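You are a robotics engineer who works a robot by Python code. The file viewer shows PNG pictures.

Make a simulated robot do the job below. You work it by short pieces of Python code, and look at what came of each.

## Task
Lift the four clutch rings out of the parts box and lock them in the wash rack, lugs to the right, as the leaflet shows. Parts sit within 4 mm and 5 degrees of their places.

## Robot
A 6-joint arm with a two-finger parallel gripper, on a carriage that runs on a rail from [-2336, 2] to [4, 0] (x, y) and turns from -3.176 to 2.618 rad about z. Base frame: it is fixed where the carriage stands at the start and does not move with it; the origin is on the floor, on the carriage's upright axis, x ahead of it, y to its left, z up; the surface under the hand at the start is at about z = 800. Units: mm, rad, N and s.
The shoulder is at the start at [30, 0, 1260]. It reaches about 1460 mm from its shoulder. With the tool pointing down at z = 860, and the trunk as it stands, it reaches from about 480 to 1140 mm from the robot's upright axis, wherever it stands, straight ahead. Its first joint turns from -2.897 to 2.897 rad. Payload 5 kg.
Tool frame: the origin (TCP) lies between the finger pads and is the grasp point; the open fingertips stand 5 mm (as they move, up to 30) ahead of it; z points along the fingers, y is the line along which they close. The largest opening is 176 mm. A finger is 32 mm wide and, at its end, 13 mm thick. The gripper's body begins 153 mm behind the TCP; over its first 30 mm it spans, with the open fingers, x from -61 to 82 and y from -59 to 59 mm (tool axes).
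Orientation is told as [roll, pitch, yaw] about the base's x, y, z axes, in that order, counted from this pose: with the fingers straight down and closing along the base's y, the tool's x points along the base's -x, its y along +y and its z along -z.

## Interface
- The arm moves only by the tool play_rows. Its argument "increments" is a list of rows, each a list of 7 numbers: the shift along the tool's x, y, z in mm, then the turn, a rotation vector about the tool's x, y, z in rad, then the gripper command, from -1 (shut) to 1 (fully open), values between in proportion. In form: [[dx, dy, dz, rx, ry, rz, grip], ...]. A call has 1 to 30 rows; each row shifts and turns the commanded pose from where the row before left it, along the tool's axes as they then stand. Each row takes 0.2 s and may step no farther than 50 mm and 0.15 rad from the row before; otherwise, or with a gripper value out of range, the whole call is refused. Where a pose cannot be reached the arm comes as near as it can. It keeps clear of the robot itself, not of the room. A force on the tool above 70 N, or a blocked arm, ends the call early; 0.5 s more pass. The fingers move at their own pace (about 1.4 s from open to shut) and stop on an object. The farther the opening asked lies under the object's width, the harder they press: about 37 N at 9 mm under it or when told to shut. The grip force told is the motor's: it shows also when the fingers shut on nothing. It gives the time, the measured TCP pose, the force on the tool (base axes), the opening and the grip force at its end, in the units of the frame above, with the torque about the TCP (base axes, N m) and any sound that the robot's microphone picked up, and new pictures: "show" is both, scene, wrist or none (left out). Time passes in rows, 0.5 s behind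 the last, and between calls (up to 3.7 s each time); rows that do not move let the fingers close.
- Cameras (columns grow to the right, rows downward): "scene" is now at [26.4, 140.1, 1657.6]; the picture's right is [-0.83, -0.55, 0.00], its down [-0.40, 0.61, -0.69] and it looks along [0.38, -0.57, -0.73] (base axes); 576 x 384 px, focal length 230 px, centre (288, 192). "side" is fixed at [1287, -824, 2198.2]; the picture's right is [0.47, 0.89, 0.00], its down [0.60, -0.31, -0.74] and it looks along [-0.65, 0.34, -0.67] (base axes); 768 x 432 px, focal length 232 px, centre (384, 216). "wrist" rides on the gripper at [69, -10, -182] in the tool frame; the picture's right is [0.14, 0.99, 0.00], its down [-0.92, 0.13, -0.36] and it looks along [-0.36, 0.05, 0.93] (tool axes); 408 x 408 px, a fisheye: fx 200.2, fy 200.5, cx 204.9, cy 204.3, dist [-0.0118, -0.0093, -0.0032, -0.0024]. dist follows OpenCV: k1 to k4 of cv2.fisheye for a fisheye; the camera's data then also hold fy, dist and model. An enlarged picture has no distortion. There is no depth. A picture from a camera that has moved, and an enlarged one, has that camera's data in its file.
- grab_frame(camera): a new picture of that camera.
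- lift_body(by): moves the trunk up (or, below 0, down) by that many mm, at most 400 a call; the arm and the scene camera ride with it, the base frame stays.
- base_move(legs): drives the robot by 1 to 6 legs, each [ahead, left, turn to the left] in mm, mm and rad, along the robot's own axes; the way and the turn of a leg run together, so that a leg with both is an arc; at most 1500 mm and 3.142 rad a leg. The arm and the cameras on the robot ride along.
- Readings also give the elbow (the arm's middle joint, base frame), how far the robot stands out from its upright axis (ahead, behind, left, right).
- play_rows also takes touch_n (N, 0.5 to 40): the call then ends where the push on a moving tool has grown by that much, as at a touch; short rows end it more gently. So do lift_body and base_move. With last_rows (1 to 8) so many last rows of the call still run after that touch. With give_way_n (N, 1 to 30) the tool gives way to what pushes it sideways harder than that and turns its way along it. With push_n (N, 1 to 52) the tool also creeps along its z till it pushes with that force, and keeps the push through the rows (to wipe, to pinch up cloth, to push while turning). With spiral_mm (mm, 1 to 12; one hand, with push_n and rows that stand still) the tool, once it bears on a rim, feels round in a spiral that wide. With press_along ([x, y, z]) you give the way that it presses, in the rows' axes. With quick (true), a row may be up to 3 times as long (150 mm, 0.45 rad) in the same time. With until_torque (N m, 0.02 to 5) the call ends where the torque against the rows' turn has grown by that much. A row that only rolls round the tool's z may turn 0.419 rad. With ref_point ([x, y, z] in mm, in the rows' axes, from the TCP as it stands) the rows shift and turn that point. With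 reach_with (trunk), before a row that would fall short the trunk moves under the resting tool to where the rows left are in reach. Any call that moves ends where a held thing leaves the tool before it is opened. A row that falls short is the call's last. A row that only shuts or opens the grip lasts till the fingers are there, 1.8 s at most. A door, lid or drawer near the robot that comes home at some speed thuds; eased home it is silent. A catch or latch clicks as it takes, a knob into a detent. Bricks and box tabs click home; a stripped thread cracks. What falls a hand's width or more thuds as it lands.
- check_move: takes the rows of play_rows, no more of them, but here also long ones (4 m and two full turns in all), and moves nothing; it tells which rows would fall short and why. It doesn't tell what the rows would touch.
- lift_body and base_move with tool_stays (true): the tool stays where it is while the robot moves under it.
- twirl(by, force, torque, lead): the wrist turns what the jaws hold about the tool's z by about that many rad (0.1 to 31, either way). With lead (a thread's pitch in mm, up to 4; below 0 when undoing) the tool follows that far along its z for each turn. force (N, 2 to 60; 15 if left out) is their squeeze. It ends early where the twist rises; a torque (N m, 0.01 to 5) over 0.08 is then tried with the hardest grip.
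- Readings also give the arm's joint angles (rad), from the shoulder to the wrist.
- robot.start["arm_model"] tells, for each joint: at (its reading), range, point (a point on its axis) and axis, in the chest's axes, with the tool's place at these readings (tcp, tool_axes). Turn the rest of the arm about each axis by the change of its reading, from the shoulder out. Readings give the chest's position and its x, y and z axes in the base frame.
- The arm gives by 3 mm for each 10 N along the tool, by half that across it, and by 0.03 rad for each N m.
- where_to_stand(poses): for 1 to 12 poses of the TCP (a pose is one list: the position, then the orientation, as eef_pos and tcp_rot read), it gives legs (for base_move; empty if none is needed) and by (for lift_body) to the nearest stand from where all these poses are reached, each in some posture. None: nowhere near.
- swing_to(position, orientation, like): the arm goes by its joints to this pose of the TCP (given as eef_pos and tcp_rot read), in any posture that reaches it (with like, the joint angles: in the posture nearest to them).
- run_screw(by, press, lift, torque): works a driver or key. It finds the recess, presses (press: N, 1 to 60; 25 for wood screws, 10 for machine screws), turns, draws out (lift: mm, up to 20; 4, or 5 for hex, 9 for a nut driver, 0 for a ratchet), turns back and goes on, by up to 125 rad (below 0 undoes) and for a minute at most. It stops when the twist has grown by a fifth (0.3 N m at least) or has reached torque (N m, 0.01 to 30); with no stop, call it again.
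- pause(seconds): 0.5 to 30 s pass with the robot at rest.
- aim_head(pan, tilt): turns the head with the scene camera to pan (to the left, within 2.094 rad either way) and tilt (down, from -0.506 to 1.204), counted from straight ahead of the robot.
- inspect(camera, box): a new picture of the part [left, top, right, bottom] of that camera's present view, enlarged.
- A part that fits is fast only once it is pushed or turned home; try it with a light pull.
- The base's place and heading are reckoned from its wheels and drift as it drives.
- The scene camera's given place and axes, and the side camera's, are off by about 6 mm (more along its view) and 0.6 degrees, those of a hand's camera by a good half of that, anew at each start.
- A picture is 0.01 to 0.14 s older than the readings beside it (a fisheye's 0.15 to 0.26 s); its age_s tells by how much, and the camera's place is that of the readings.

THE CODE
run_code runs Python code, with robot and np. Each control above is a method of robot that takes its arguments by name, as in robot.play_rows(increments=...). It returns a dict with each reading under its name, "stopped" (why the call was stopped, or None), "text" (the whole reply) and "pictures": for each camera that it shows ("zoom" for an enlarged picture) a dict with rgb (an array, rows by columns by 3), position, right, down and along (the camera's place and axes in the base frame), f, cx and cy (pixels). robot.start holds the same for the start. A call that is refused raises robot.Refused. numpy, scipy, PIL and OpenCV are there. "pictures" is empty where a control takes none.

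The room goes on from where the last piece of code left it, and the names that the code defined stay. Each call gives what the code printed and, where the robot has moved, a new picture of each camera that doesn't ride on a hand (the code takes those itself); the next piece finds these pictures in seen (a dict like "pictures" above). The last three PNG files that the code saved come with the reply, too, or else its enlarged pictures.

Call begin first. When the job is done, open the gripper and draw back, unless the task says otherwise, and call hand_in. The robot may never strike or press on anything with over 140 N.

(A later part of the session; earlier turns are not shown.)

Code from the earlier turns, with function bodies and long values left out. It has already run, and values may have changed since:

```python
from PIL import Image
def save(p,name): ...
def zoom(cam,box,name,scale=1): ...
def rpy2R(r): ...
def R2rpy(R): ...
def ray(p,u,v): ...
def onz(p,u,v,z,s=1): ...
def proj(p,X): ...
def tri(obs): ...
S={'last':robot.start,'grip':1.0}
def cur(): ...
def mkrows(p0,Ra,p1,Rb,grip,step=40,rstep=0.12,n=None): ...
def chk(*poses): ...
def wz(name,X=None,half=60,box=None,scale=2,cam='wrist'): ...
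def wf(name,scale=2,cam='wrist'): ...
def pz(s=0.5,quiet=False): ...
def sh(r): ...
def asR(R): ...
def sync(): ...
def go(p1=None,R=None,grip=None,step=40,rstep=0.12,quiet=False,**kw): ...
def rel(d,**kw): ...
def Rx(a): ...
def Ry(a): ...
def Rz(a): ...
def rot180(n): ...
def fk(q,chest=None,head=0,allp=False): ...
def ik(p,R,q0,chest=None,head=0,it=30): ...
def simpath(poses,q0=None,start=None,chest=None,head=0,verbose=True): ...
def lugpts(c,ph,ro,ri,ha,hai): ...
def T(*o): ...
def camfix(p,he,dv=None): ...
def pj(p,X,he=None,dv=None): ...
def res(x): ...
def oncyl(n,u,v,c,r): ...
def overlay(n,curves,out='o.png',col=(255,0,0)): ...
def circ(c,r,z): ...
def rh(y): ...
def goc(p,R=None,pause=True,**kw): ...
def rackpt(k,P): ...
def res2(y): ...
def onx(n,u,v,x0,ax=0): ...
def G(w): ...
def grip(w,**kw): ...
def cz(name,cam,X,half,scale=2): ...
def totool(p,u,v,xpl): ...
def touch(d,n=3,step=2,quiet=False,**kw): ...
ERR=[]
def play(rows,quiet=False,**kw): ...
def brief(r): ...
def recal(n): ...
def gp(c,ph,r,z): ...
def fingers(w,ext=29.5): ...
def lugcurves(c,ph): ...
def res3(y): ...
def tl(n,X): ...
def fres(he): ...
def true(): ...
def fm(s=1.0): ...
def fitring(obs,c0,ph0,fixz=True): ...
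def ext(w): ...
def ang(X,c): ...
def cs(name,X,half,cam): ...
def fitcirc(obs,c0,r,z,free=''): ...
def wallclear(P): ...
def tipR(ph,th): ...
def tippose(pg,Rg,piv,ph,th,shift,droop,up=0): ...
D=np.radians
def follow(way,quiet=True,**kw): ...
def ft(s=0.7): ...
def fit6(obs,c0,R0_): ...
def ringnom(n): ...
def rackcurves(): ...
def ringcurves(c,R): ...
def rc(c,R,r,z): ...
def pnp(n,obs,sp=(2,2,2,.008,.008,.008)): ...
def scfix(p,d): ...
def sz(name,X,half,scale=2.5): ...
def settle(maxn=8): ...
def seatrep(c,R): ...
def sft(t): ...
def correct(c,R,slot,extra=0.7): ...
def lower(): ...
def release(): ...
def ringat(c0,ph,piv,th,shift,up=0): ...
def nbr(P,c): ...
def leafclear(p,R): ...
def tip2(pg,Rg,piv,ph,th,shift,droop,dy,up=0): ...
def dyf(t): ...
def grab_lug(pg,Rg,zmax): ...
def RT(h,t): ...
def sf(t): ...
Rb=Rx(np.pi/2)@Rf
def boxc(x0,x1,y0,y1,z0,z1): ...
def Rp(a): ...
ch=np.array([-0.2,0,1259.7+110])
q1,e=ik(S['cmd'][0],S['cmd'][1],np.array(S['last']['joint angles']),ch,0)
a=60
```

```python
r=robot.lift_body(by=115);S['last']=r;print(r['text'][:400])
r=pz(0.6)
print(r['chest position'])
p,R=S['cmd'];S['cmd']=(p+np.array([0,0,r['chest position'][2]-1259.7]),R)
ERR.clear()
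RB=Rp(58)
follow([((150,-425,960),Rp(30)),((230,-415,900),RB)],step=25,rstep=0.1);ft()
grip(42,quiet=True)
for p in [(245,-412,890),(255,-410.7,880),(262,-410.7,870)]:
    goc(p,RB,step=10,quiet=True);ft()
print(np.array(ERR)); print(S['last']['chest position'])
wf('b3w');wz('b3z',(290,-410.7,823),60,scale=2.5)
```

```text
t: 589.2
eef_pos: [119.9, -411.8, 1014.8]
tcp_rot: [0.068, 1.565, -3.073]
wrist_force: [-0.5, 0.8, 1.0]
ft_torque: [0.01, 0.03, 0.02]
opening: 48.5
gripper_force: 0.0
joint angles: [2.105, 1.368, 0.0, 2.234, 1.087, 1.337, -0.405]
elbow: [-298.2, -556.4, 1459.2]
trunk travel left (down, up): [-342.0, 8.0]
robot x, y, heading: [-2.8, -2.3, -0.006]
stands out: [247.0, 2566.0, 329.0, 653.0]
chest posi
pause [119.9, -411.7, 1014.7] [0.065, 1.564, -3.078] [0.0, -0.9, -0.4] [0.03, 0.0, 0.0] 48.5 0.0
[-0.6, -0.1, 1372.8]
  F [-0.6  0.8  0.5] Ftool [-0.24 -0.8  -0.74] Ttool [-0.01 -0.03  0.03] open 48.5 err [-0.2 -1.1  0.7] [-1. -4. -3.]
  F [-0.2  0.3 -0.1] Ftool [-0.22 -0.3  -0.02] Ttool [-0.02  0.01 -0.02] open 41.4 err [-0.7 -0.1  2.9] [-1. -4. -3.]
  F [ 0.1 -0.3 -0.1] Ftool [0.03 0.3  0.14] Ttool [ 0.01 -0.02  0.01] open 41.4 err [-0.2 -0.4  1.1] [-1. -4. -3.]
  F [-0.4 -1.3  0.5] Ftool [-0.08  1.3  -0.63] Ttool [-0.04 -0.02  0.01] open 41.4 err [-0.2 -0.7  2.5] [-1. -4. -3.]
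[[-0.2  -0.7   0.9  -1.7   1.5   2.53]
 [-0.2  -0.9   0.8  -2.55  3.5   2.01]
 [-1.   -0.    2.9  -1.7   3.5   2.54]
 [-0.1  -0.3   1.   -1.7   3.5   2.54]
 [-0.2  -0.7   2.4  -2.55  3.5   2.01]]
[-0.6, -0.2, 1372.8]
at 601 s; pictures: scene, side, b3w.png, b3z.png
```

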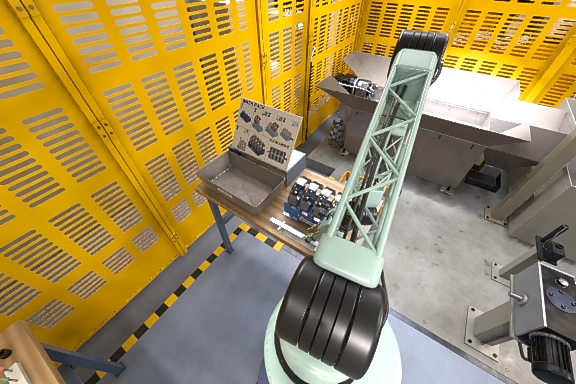

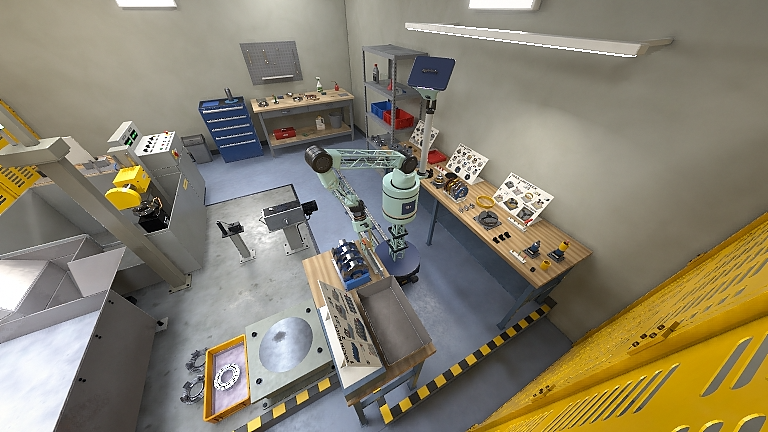

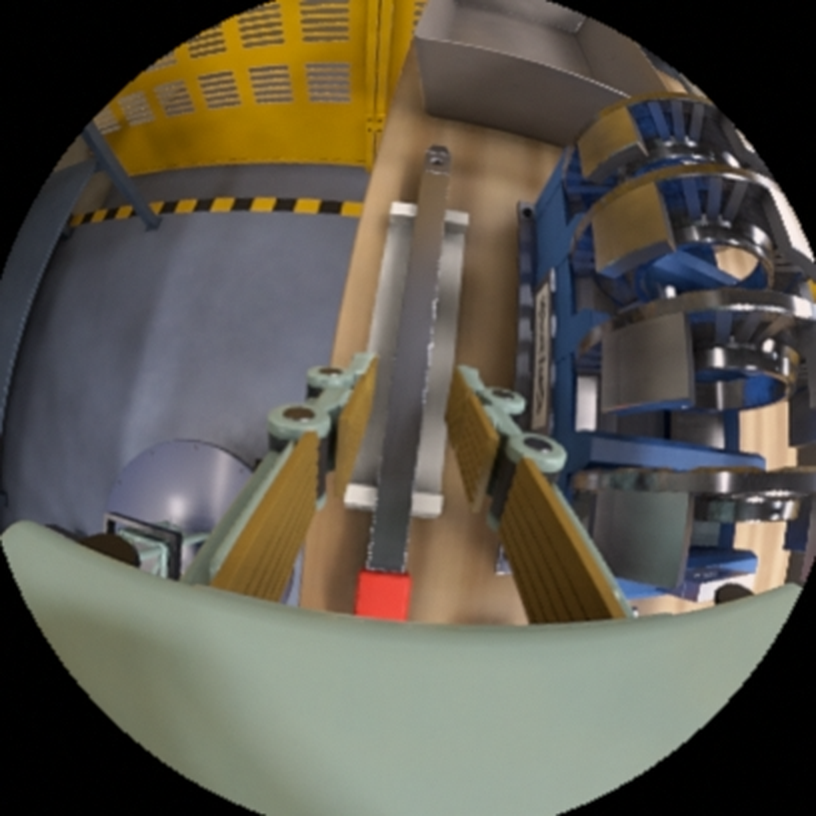

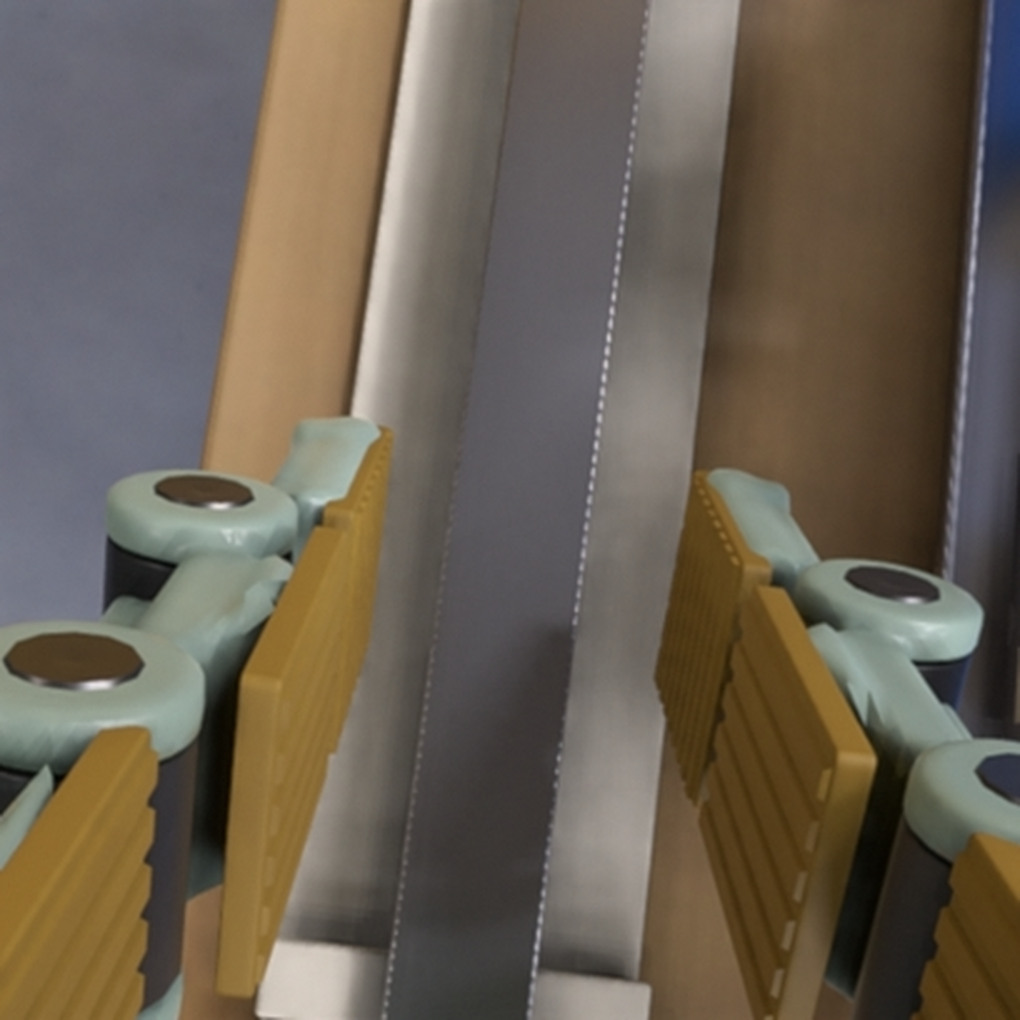

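```python
recal(5)
goc((270,-410.7,850),RB,step=6,quiet=True);ft()
goc((275,-410.7,841.5),RB,step=3,quiet=True);ft()
wz('b4t',(485,-410.7,825),34,scale=2.5)
wz('b4z',(290,-410.7,823),60,scale=2.5)
def barc(dx=0,y=-410.7,z=826.8):
    return [np.array([(170.8+dx,y-10.65,z),(484.5+dx,y-10.65,z),(498+dx,y-5.75,z-2.6),(498+dx,y+5.75,z-2.6),(484.5+dx,y+10.65,z),(170.8+dx,y+10.65,z)]),np.array([(472.3+dx+5*np.cos(t),y+5*np.sin(t),z) for t in np.linspace(0,6.283,25)])]
def dens(c,n=20): return np.vstack([np.linspace(c[i],c[i+1],n) for i in range(len(c)-1)])
overlay('b4t',[dens(c) for c in barc()],'b4to.png');overlay('b4z',[dens(c) for c in barc()],'b4zo.png')
```

```text
recal [-0.34 -0.52  1.6  -2.04  3.1   2.32] sd [0.33 0.32 0.87 0.42 0.8  0.26]
  F [-0.3 -0.3  0.3] Ftool [-0.1   0.3  -0.41] Ttool [ 0.01 -0.01 -0.01] open 41.4 err [ 0.4 -0.1 -1.1] [-1. -2. -3.]
  F [-0.2  0.7  0.5] Ftool [ 0.1  -0.7  -0.53] Ttool [-0.01 -0.    0.03] open 41.4 err [ 0.1 -0.8 -0.1] [-1. -4. -3.]
at 605 s; pictures: scene, side, b4z.png, b4to.png, b4zo.png
```

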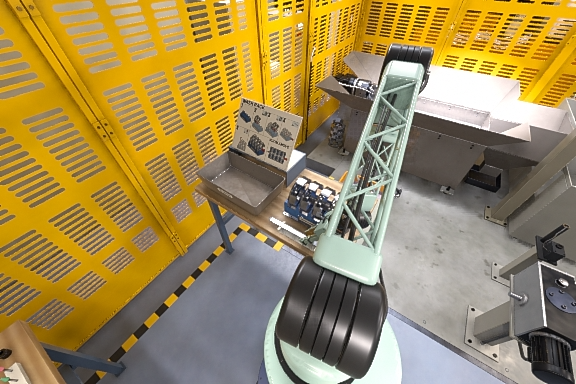

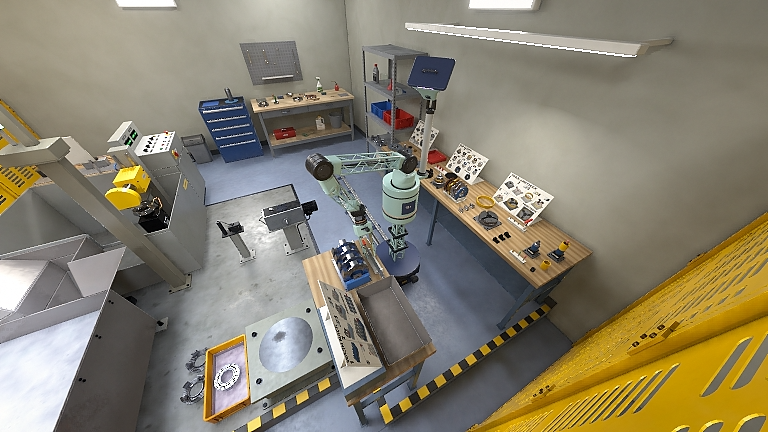

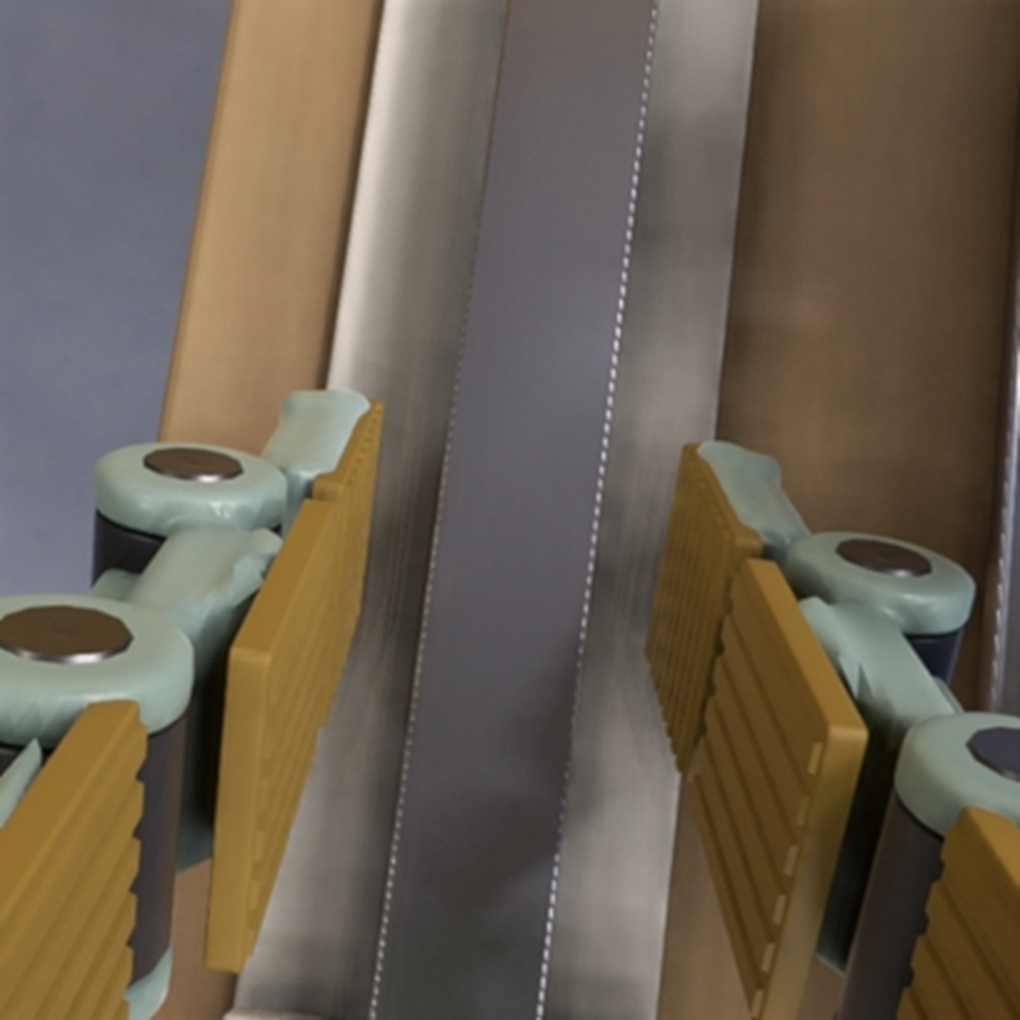

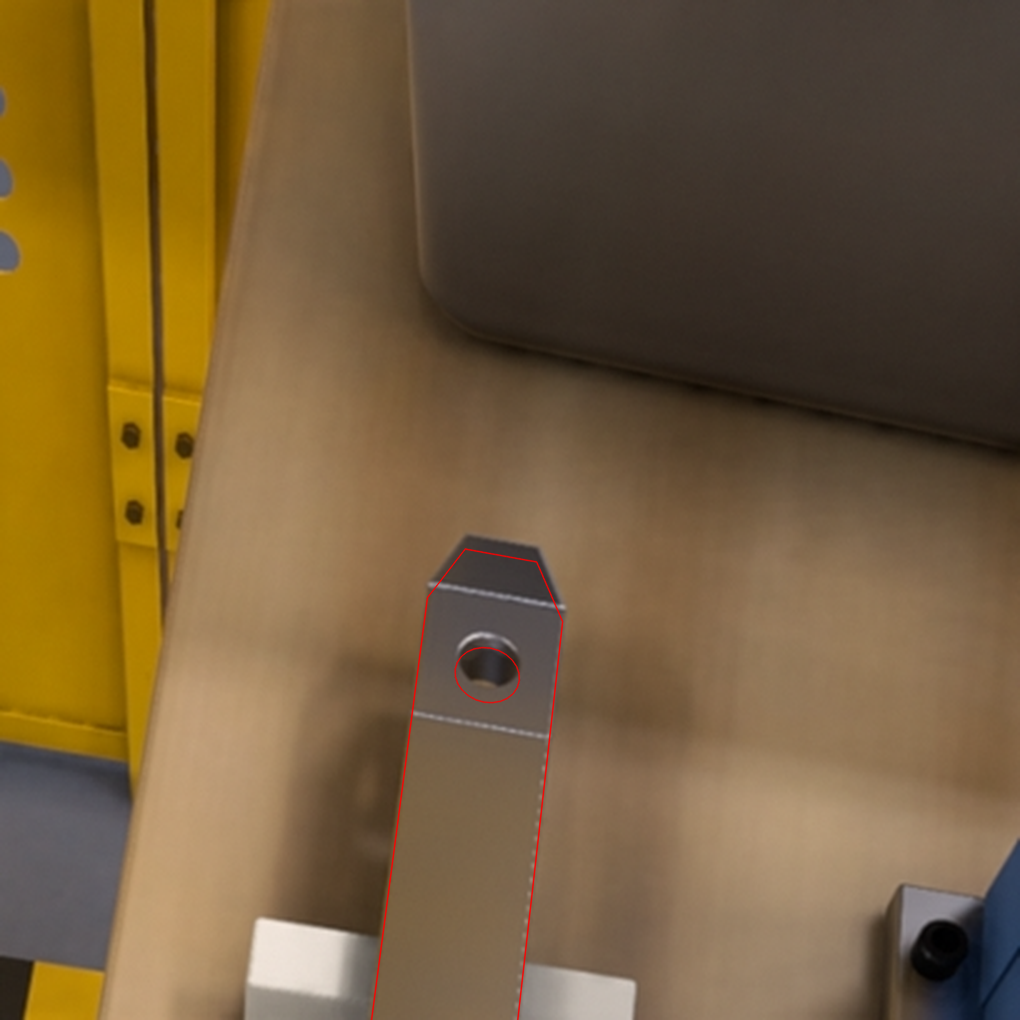

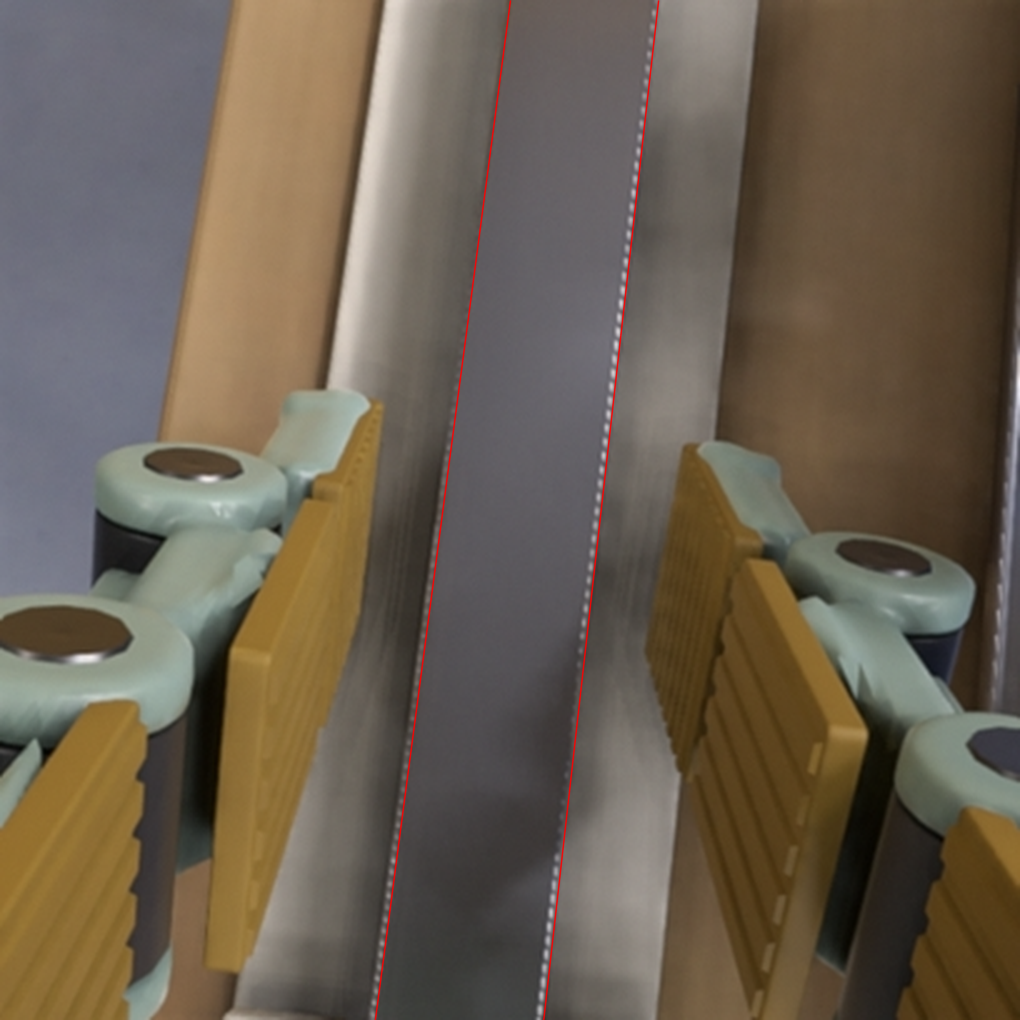

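```python
grip(26,quiet=True);grip(None,quiet=True);ft()
BX=[int(x) for x in (190,20,258,88)]
f=robot.grab_frame(camera='wrist')['pictures']['wrist'];u,v=proj(f,(480,-410.7,825))[0];BX=[int(u-34),int(v-34),int(u+34),int(v+34)];print(BX)
wz('b5t',box=BX,scale=2);g0=S['cmd'][0].copy();c0=cur()
goc((275,-410.7,846),RB,step=2,quiet=True);ft()
goc((275,-410.7,860),RB,step=4,quiet=True);r=ft(1.5);print(r['text'][:330])
wz('b6t',box=BX,scale=2)
a=np.array(Image.open('b5t.png'));b=np.array(Image.open('b6t.png'));Image.fromarray(np.hstack([a,b])).save('b56.png')
```

```text
F [-1.5  1.1  0.4] Ftool [-1.07 -1.09 -1.14] Ttool [ 0.03 -0.01  0.02] open 22.1 err [-0.3 -0.6 -0.9] [-7. -3.  5.]
[185, 35, 253, 103]
  F [ 0.2  0.1 -4.5] Ftool [-2.21 -0.12  3.92] Ttool [0.02 0.07 0.01] open 22.1 err [-0.2 -0.8 -3.6] [-7. -1.  6.]
  F [ 0.  -0.9 -4.2] Ftool [-2.22  0.89  3.57] Ttool [-0.01  0.09 -0.03] open 22.1 err [-0.4 -1.  -0.4] [-7. -1.  6.]
t: 613.4
eef_pos: [274.6, -411.7, 859.6]
tcp_rot: [0.004, 0.558, 3.135]
wrist_force: [0.0, -0.9, -4.2]
mean force: [0.16, 0.07, -4.59]
ft_torque: [-0.02, -0.09, 0.02]
opening: 22.1
gripper_force: 36.6
joint angles: [1.405, 1.199, 0.0, 2.491, 2.356, 0.829, -0.775]
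elbow: [133.8, -612.1, 1565.2]
trunk travel left (down, up): [-342
at 613 s; pictures: scene, side, b5t.png, b6t.png, b56.png
```

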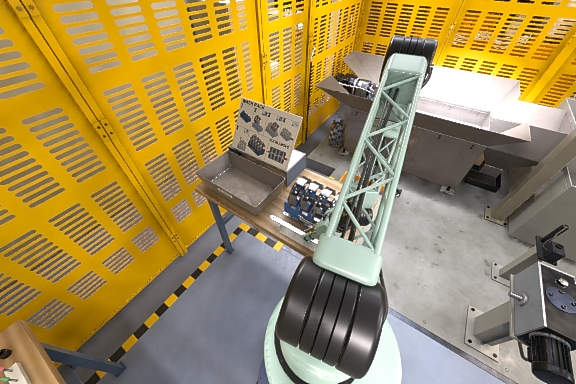

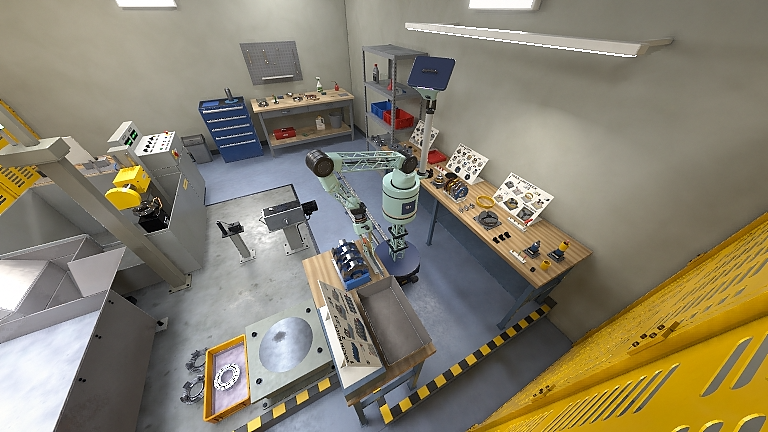

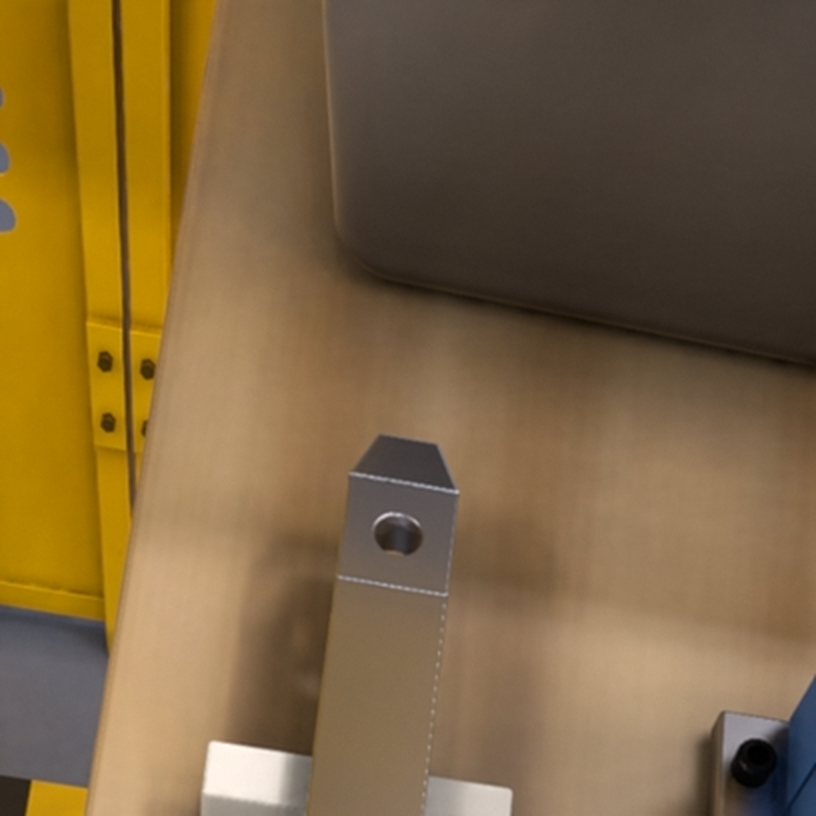

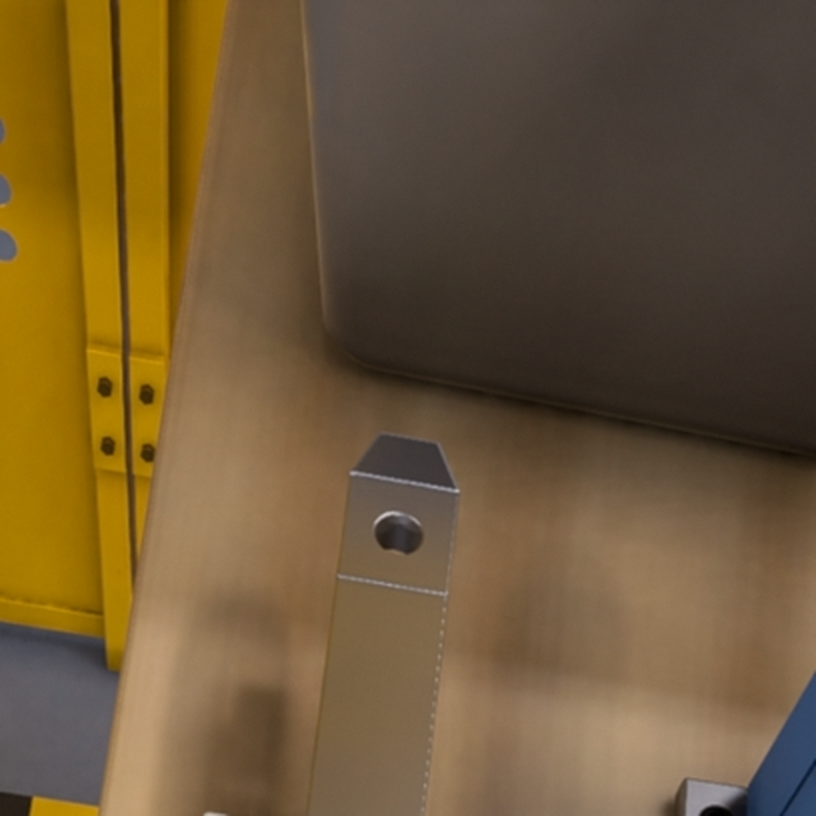

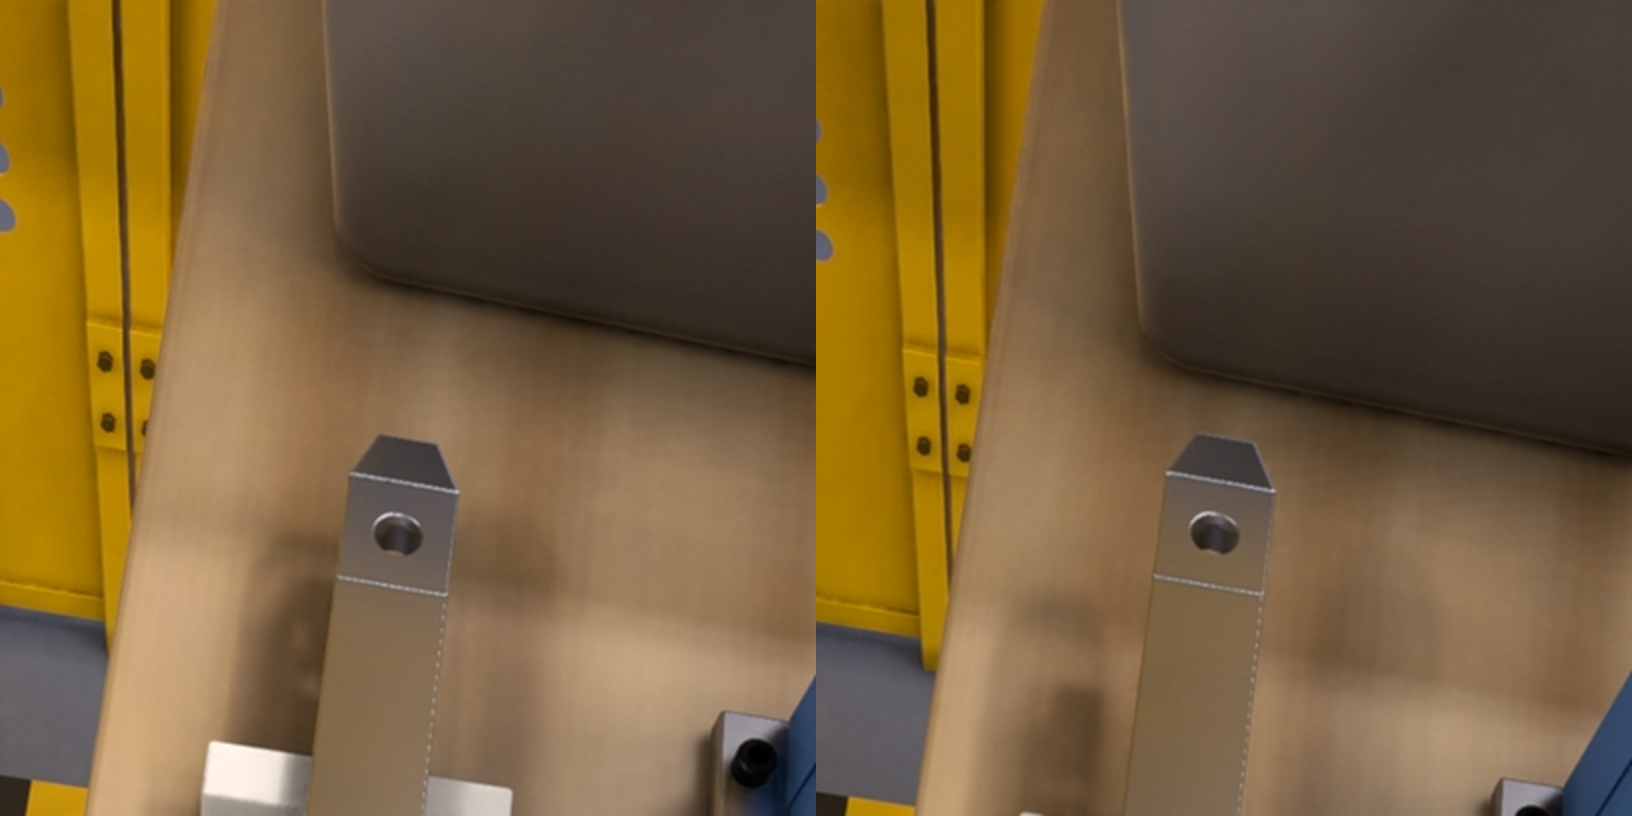

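```python
print(onx('b3z',330,944,818.8,2),onx('b3z',600,980,818.8,2))
goc((275,-410.7,845),RB,step=4,quiet=True)
goc((275,-410.7,841),RB,step=1,quiet=True);ft()
grip(40,quiet=True);ft()
goc((262,-411,850),RB,step=5,quiet=True)
goc((228,-411,850),RB,step=8,quiet=True)
r=touch((0,0,-8.5),n=4,step=2,quiet=True);ft()
wz('b7z',(240,-410.7,823),60,scale=2.5)
overlay('b7z',[dens(c) for c in barc()],'b7zo.png')
```

```text
[ 224.11 -390.22  818.8 ] [ 223.64 -431.89  818.8 ]
  F [ 1.  -0.7 -5.1] Ftool [-1.85  0.67  4.86] Ttool [-0.02  0.06 -0.04] open 22.1 err [-0.8 -1.1 -0.6] [-7. -1.  6.]
  F [-0.3  0.3  0.2] Ftool [-0.15 -0.3  -0.33] Ttool [ 0.02 -0.06 -0.03] open 39.1 err [-0.8 -1.1 -0.7] [-7. -1.  6.]
  F [-0.2  0.3 -0.4] Ftool [-0.38 -0.3   0.23] Ttool [ 0.03 -0.02 -0.01] open 39.1 err [-1.2 -1.2  0.6] [-7. -2.  5.]
at 625 s; pictures: scene, side, b7z.png, b7zo.png
```

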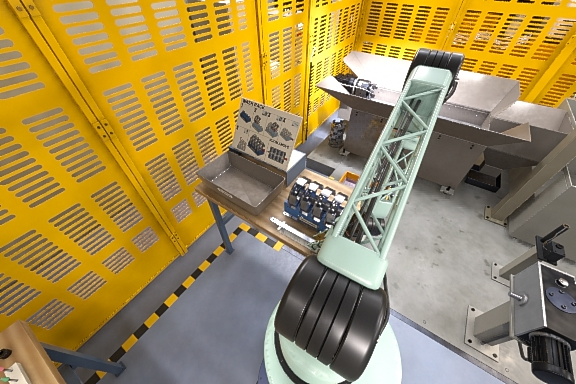

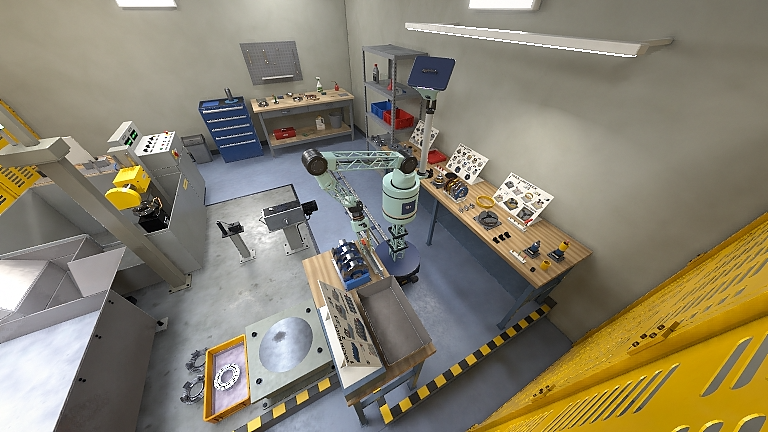

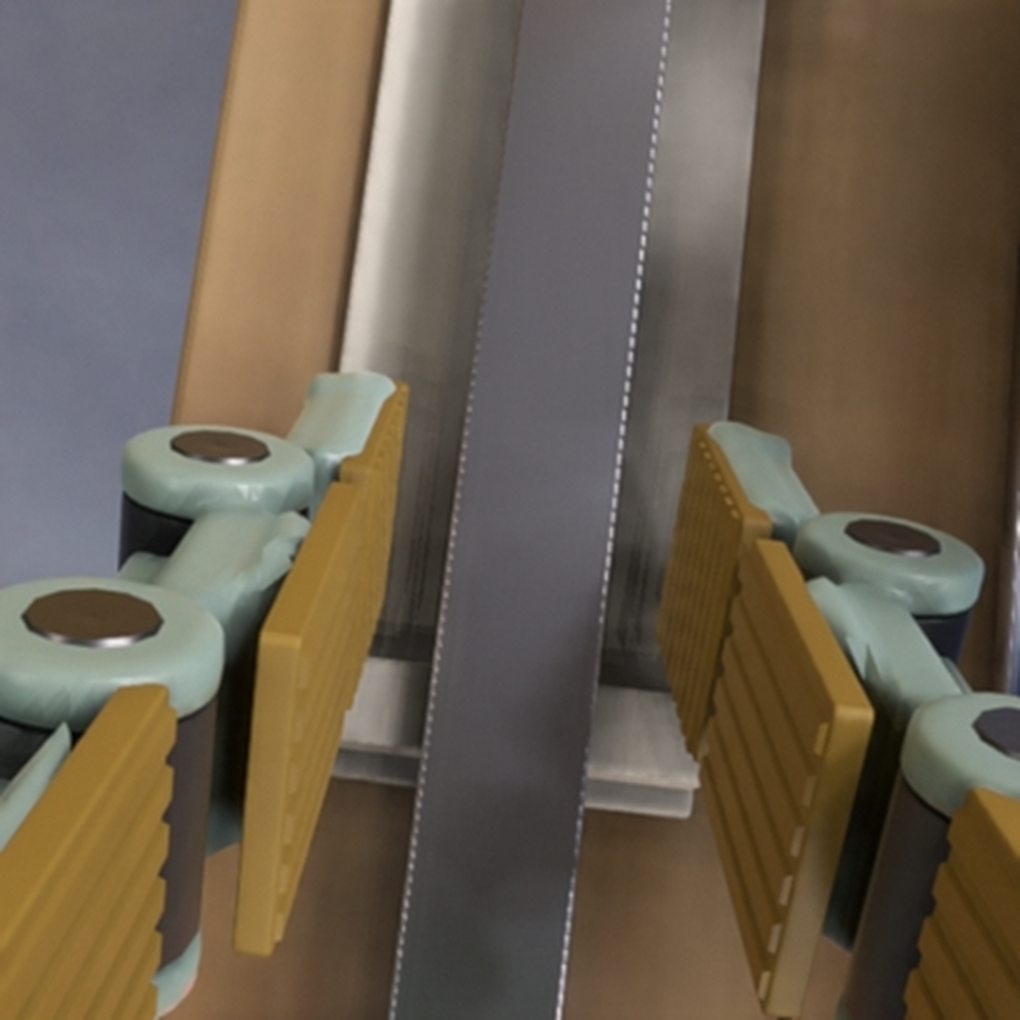

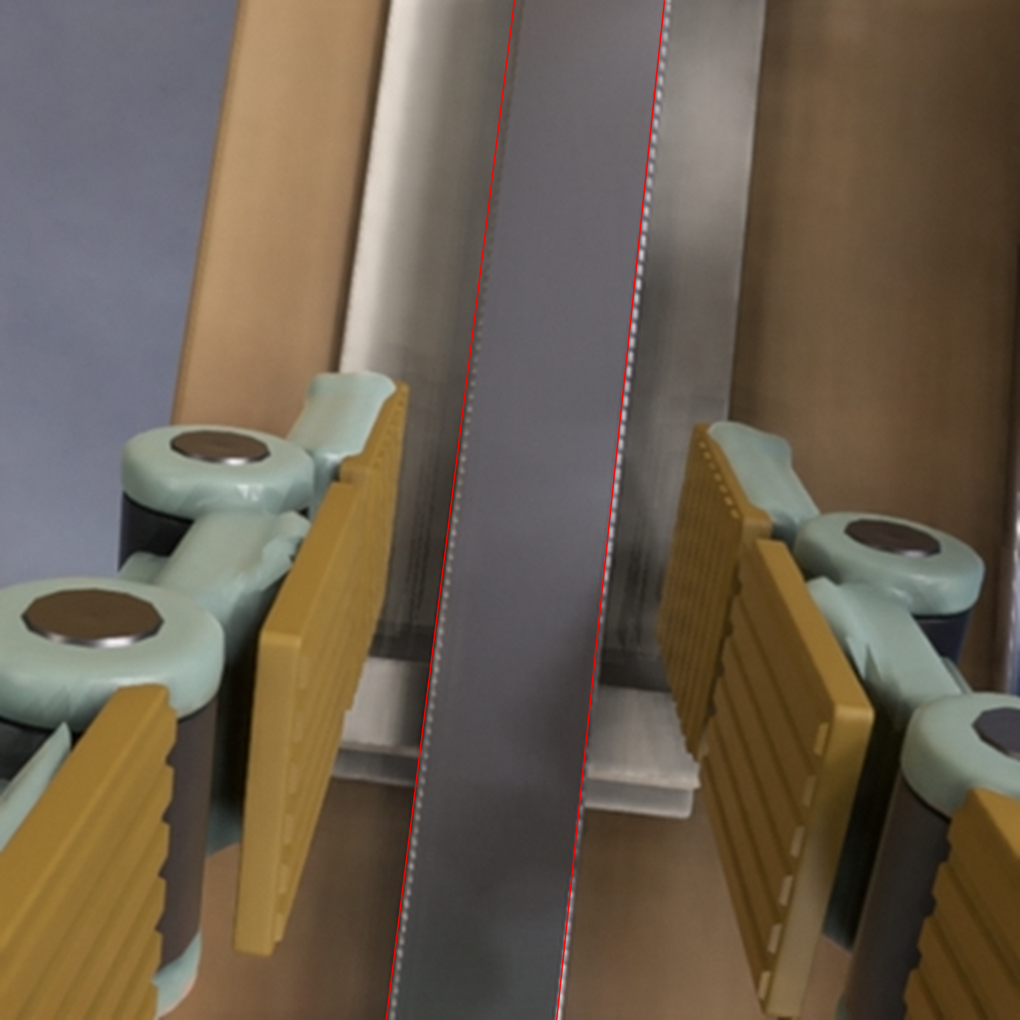

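```python
goc((230,-410.2,842),RB,step=2,quiet=True);ft()
grip(26,quiet=True);grip(None,quiet=True);ft()
f=robot.grab_frame(camera='wrist')['pictures']['wrist'];u,v=proj(f,(480,-410.7,825))[0];BX=[int(u-34),int(v-34),int(u+34),int(v+34)];print(BX)
wz('b8t',box=BX,scale=2);g0=S['cmd'][0].copy();c0=cur();print(c0[0],true()[0])
goc((230.5,-410.2,848),RB,step=2,quiet=True);ft()
goc((230.5,-410.2,865),RB,step=4,quiet=True);r=ft(1.5);print(r['text'][:330])
wz('b9t',box=BX,scale=2)
a=np.array(Image.open('b8t.png'));b=np.array(Image.open('b9t.png'));Image.fromarray(np.hstack([a,b])).save('b89.png')
```

```text
F [ 0.5 -0.9  0.5] Ftool [ 0.69  0.9  -0.15] Ttool [ 0.01 -0.01  0.01] open 39.1 err [ 0.4 -0.1 -0.6] [-5. -1.  5.]
  F [1.1 1.  2.6] Ftool [ 2.31 -1.   -1.63] Ttool [ 0.04 -0.16 -0.  ] open 22.0 err [ 0.6  0.  -0.6] [-5. -1.  5.]
[187, 21, 255, 89]
[ 230.6 -410.2  841.4] [ 230.72 -410.79  842.8 ]
  F [ 1.1 -0.4 -4.1] Ftool [-1.22  0.38  4.07] Ttool [-0.   -0.16 -0.01] open 22.0 err [ 0.8  0.5 -1.5] [-5. -6.  4.]
  F [ 0.1 -0.5 -4.7] Ftool [-2.38  0.49  4.05] Ttool [ 0.03 -0.12  0.02] open 22.0 err [-0.3 -0.4  0.3] [-5. -6.  4.]
t: 634.9
eef_pos: [230.2, -410.6, 865.3]
tcp_rot: [0.003, 0.553, 3.137]
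wrist_force: [0.1, -0.5, -4.7]
mean force: [-0.08, -0.08, -4.51]
ft_torque: [0.04, 0.12, 0.0]
opening: 22.0
gripper_force: 36.3
joint angles: [1.51, 1.192, 0.0, 2.508, 2.314, 0.794, -0.84]
elbow: [69.7, -618.9, 1570.5]
trunk travel left (down, up): [-342.0,
at 635 s; pictures: scene, side, b8t.png, b9t.png, b89.png
```

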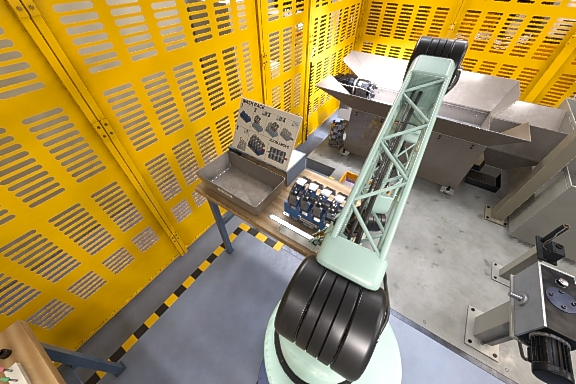

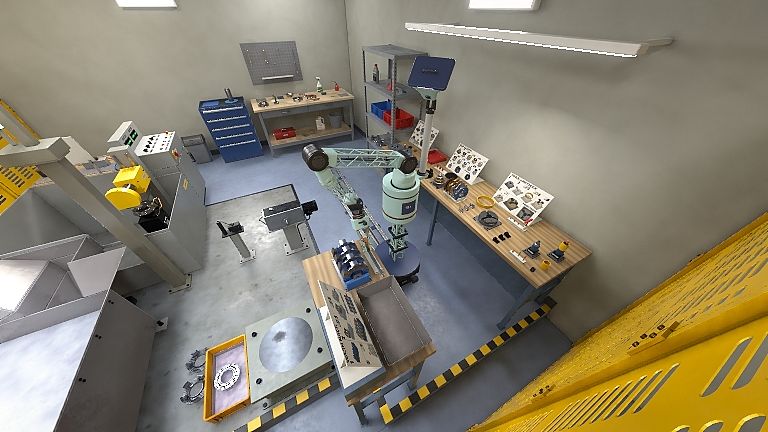

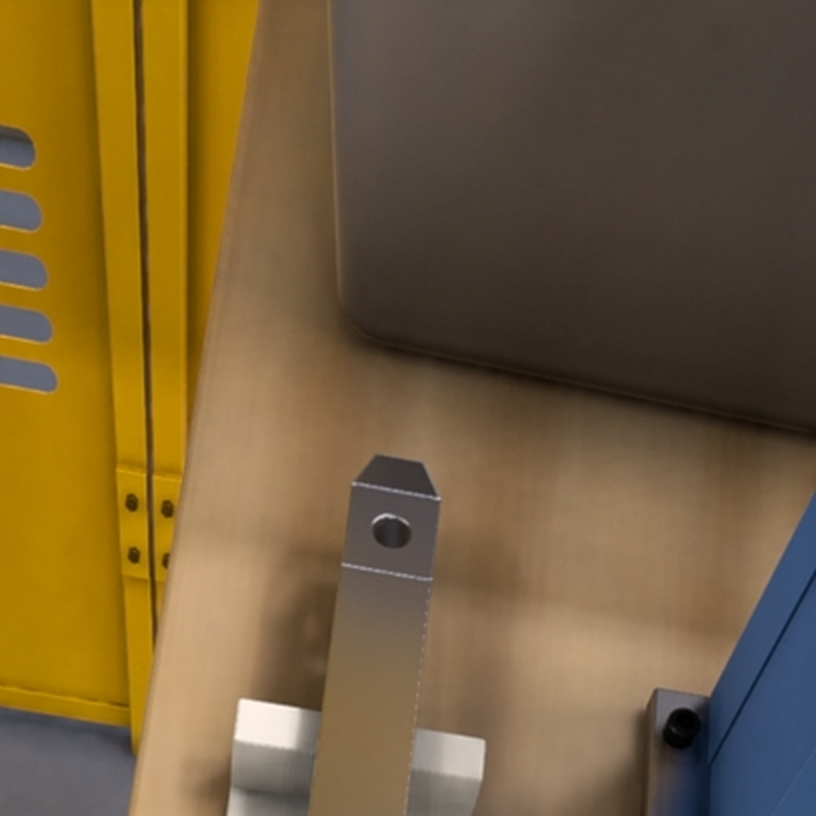

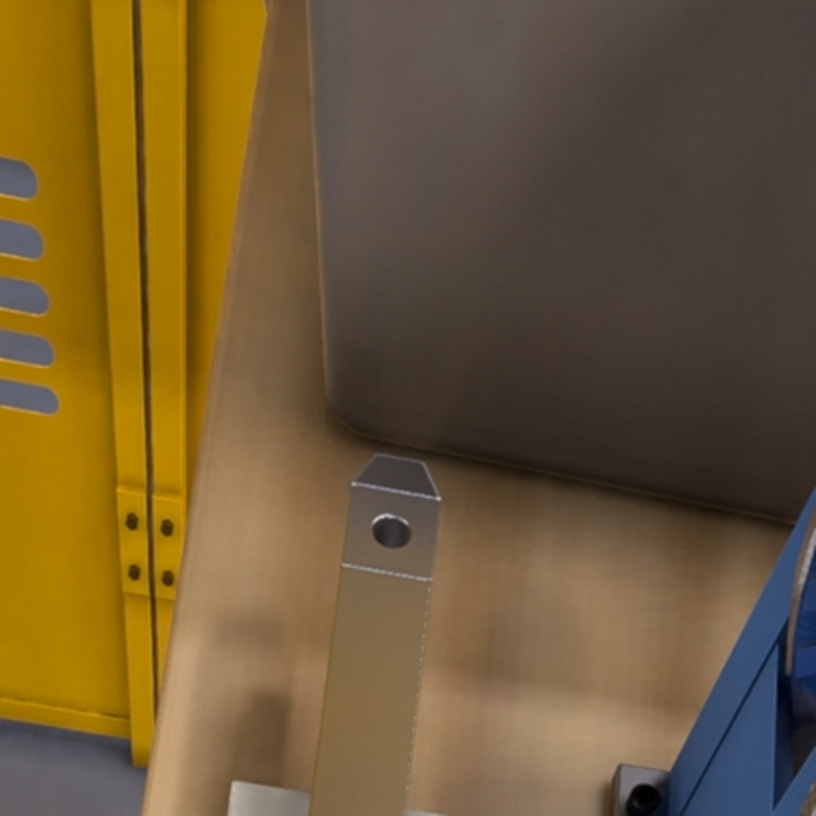

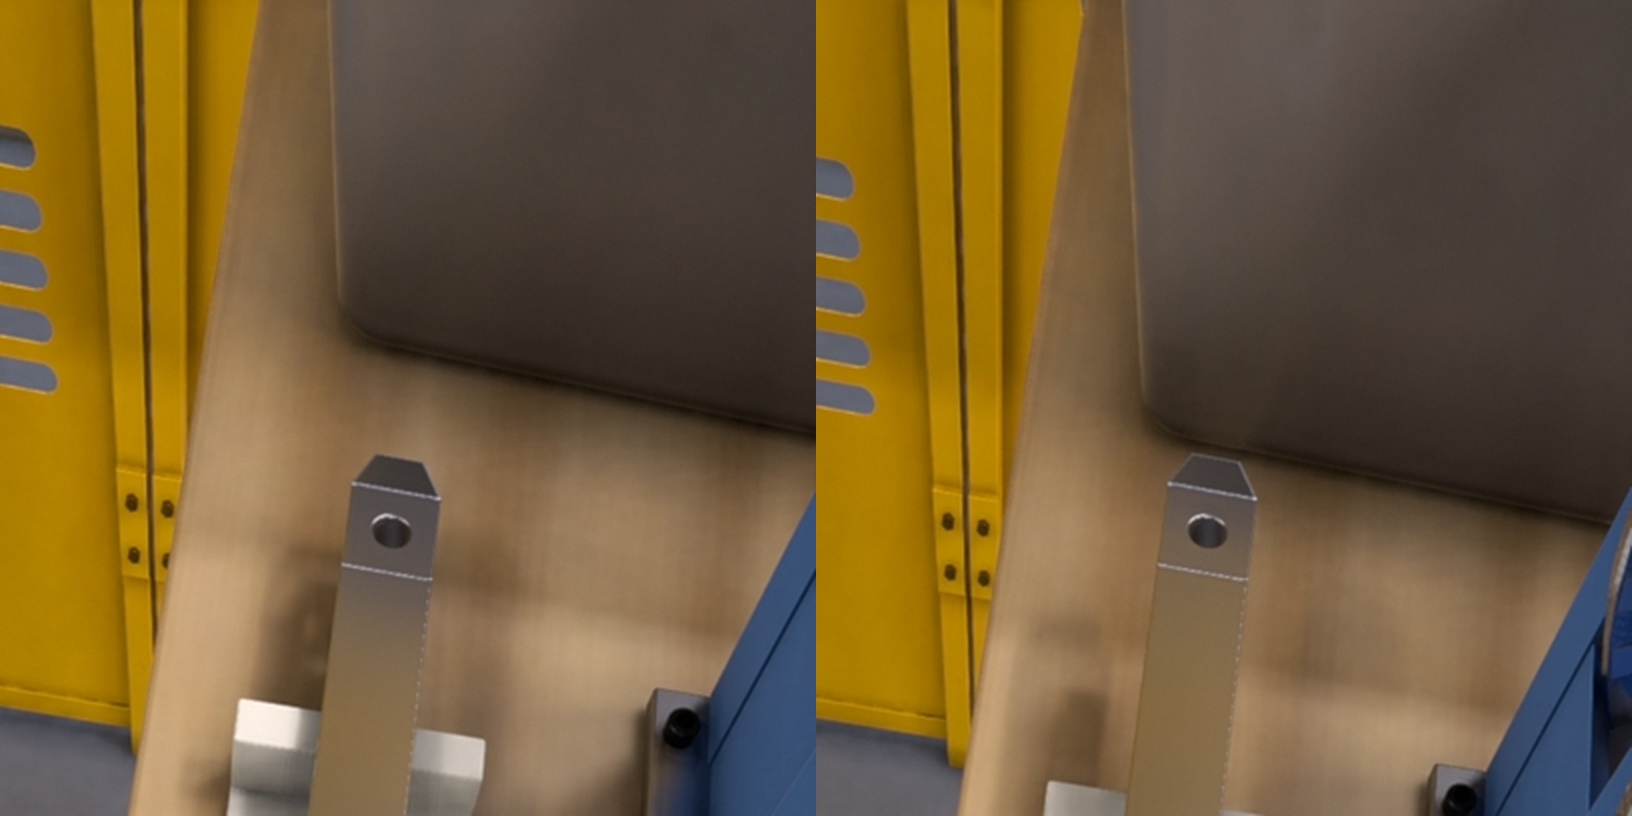

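```python
pts=[onx('b8t',377,455,824.2,2),onx('b8t',424,461,824.2,2),onx('b8t',352,483,826.8,2),onx('b8t',441,498,826.8,2),onx('b8t',391,530,826.8,2)]
print(np.array(pts))
ERR.clear()
follow([((200,-415,900),RB),((100,-420,927),RB),((-125,-440,927),RB)],step=14);ft()
follow([((-125,-579.7,927),RB)],step=12);ft()
goc((-115,-579.7,927),RB,step=4,quiet=True);ft()
wz('b10t',box=BX,scale=3);overlay('b10t',rackcurves(),'b10to.png')
sz('b10s',(160,-579.7,908),16,scale=2.5)
```

```text
[[ 499.92 -406.37  824.2 ]
 [ 500.67 -417.96  824.2 ]
 [ 486.41 -401.13  826.8 ]
 [ 486.68 -422.74  826.8 ]
 [ 474.65 -411.66  826.8 ]]
  F [-0.5  0.  -4.1] Ftool [-2.59  0.01  3.22] Ttool [-0.02 -0.13 -0.01] open 22.0 err [-0.8  1.1  1. ] [-2. -2.  5.]
  F [-0.9  0.1 -5.2] Ftool [-3.51 -0.09  3.95] Ttool [-0.01 -0.15 -0.01] open 22.0 err [0.4 0.4 2.1] [-1. -4.  5.]
  F [ 0.4  0.2 -4.7] Ftool [-2.14 -0.19  4.21] Ttool [ 0.03 -0.16  0.01] open 22.0 err [0.2 0.3 1.5] [-1. -4.  5.]
at 648 s; pictures: scene, side, b10t.png, b10to.png, b10s.png
```

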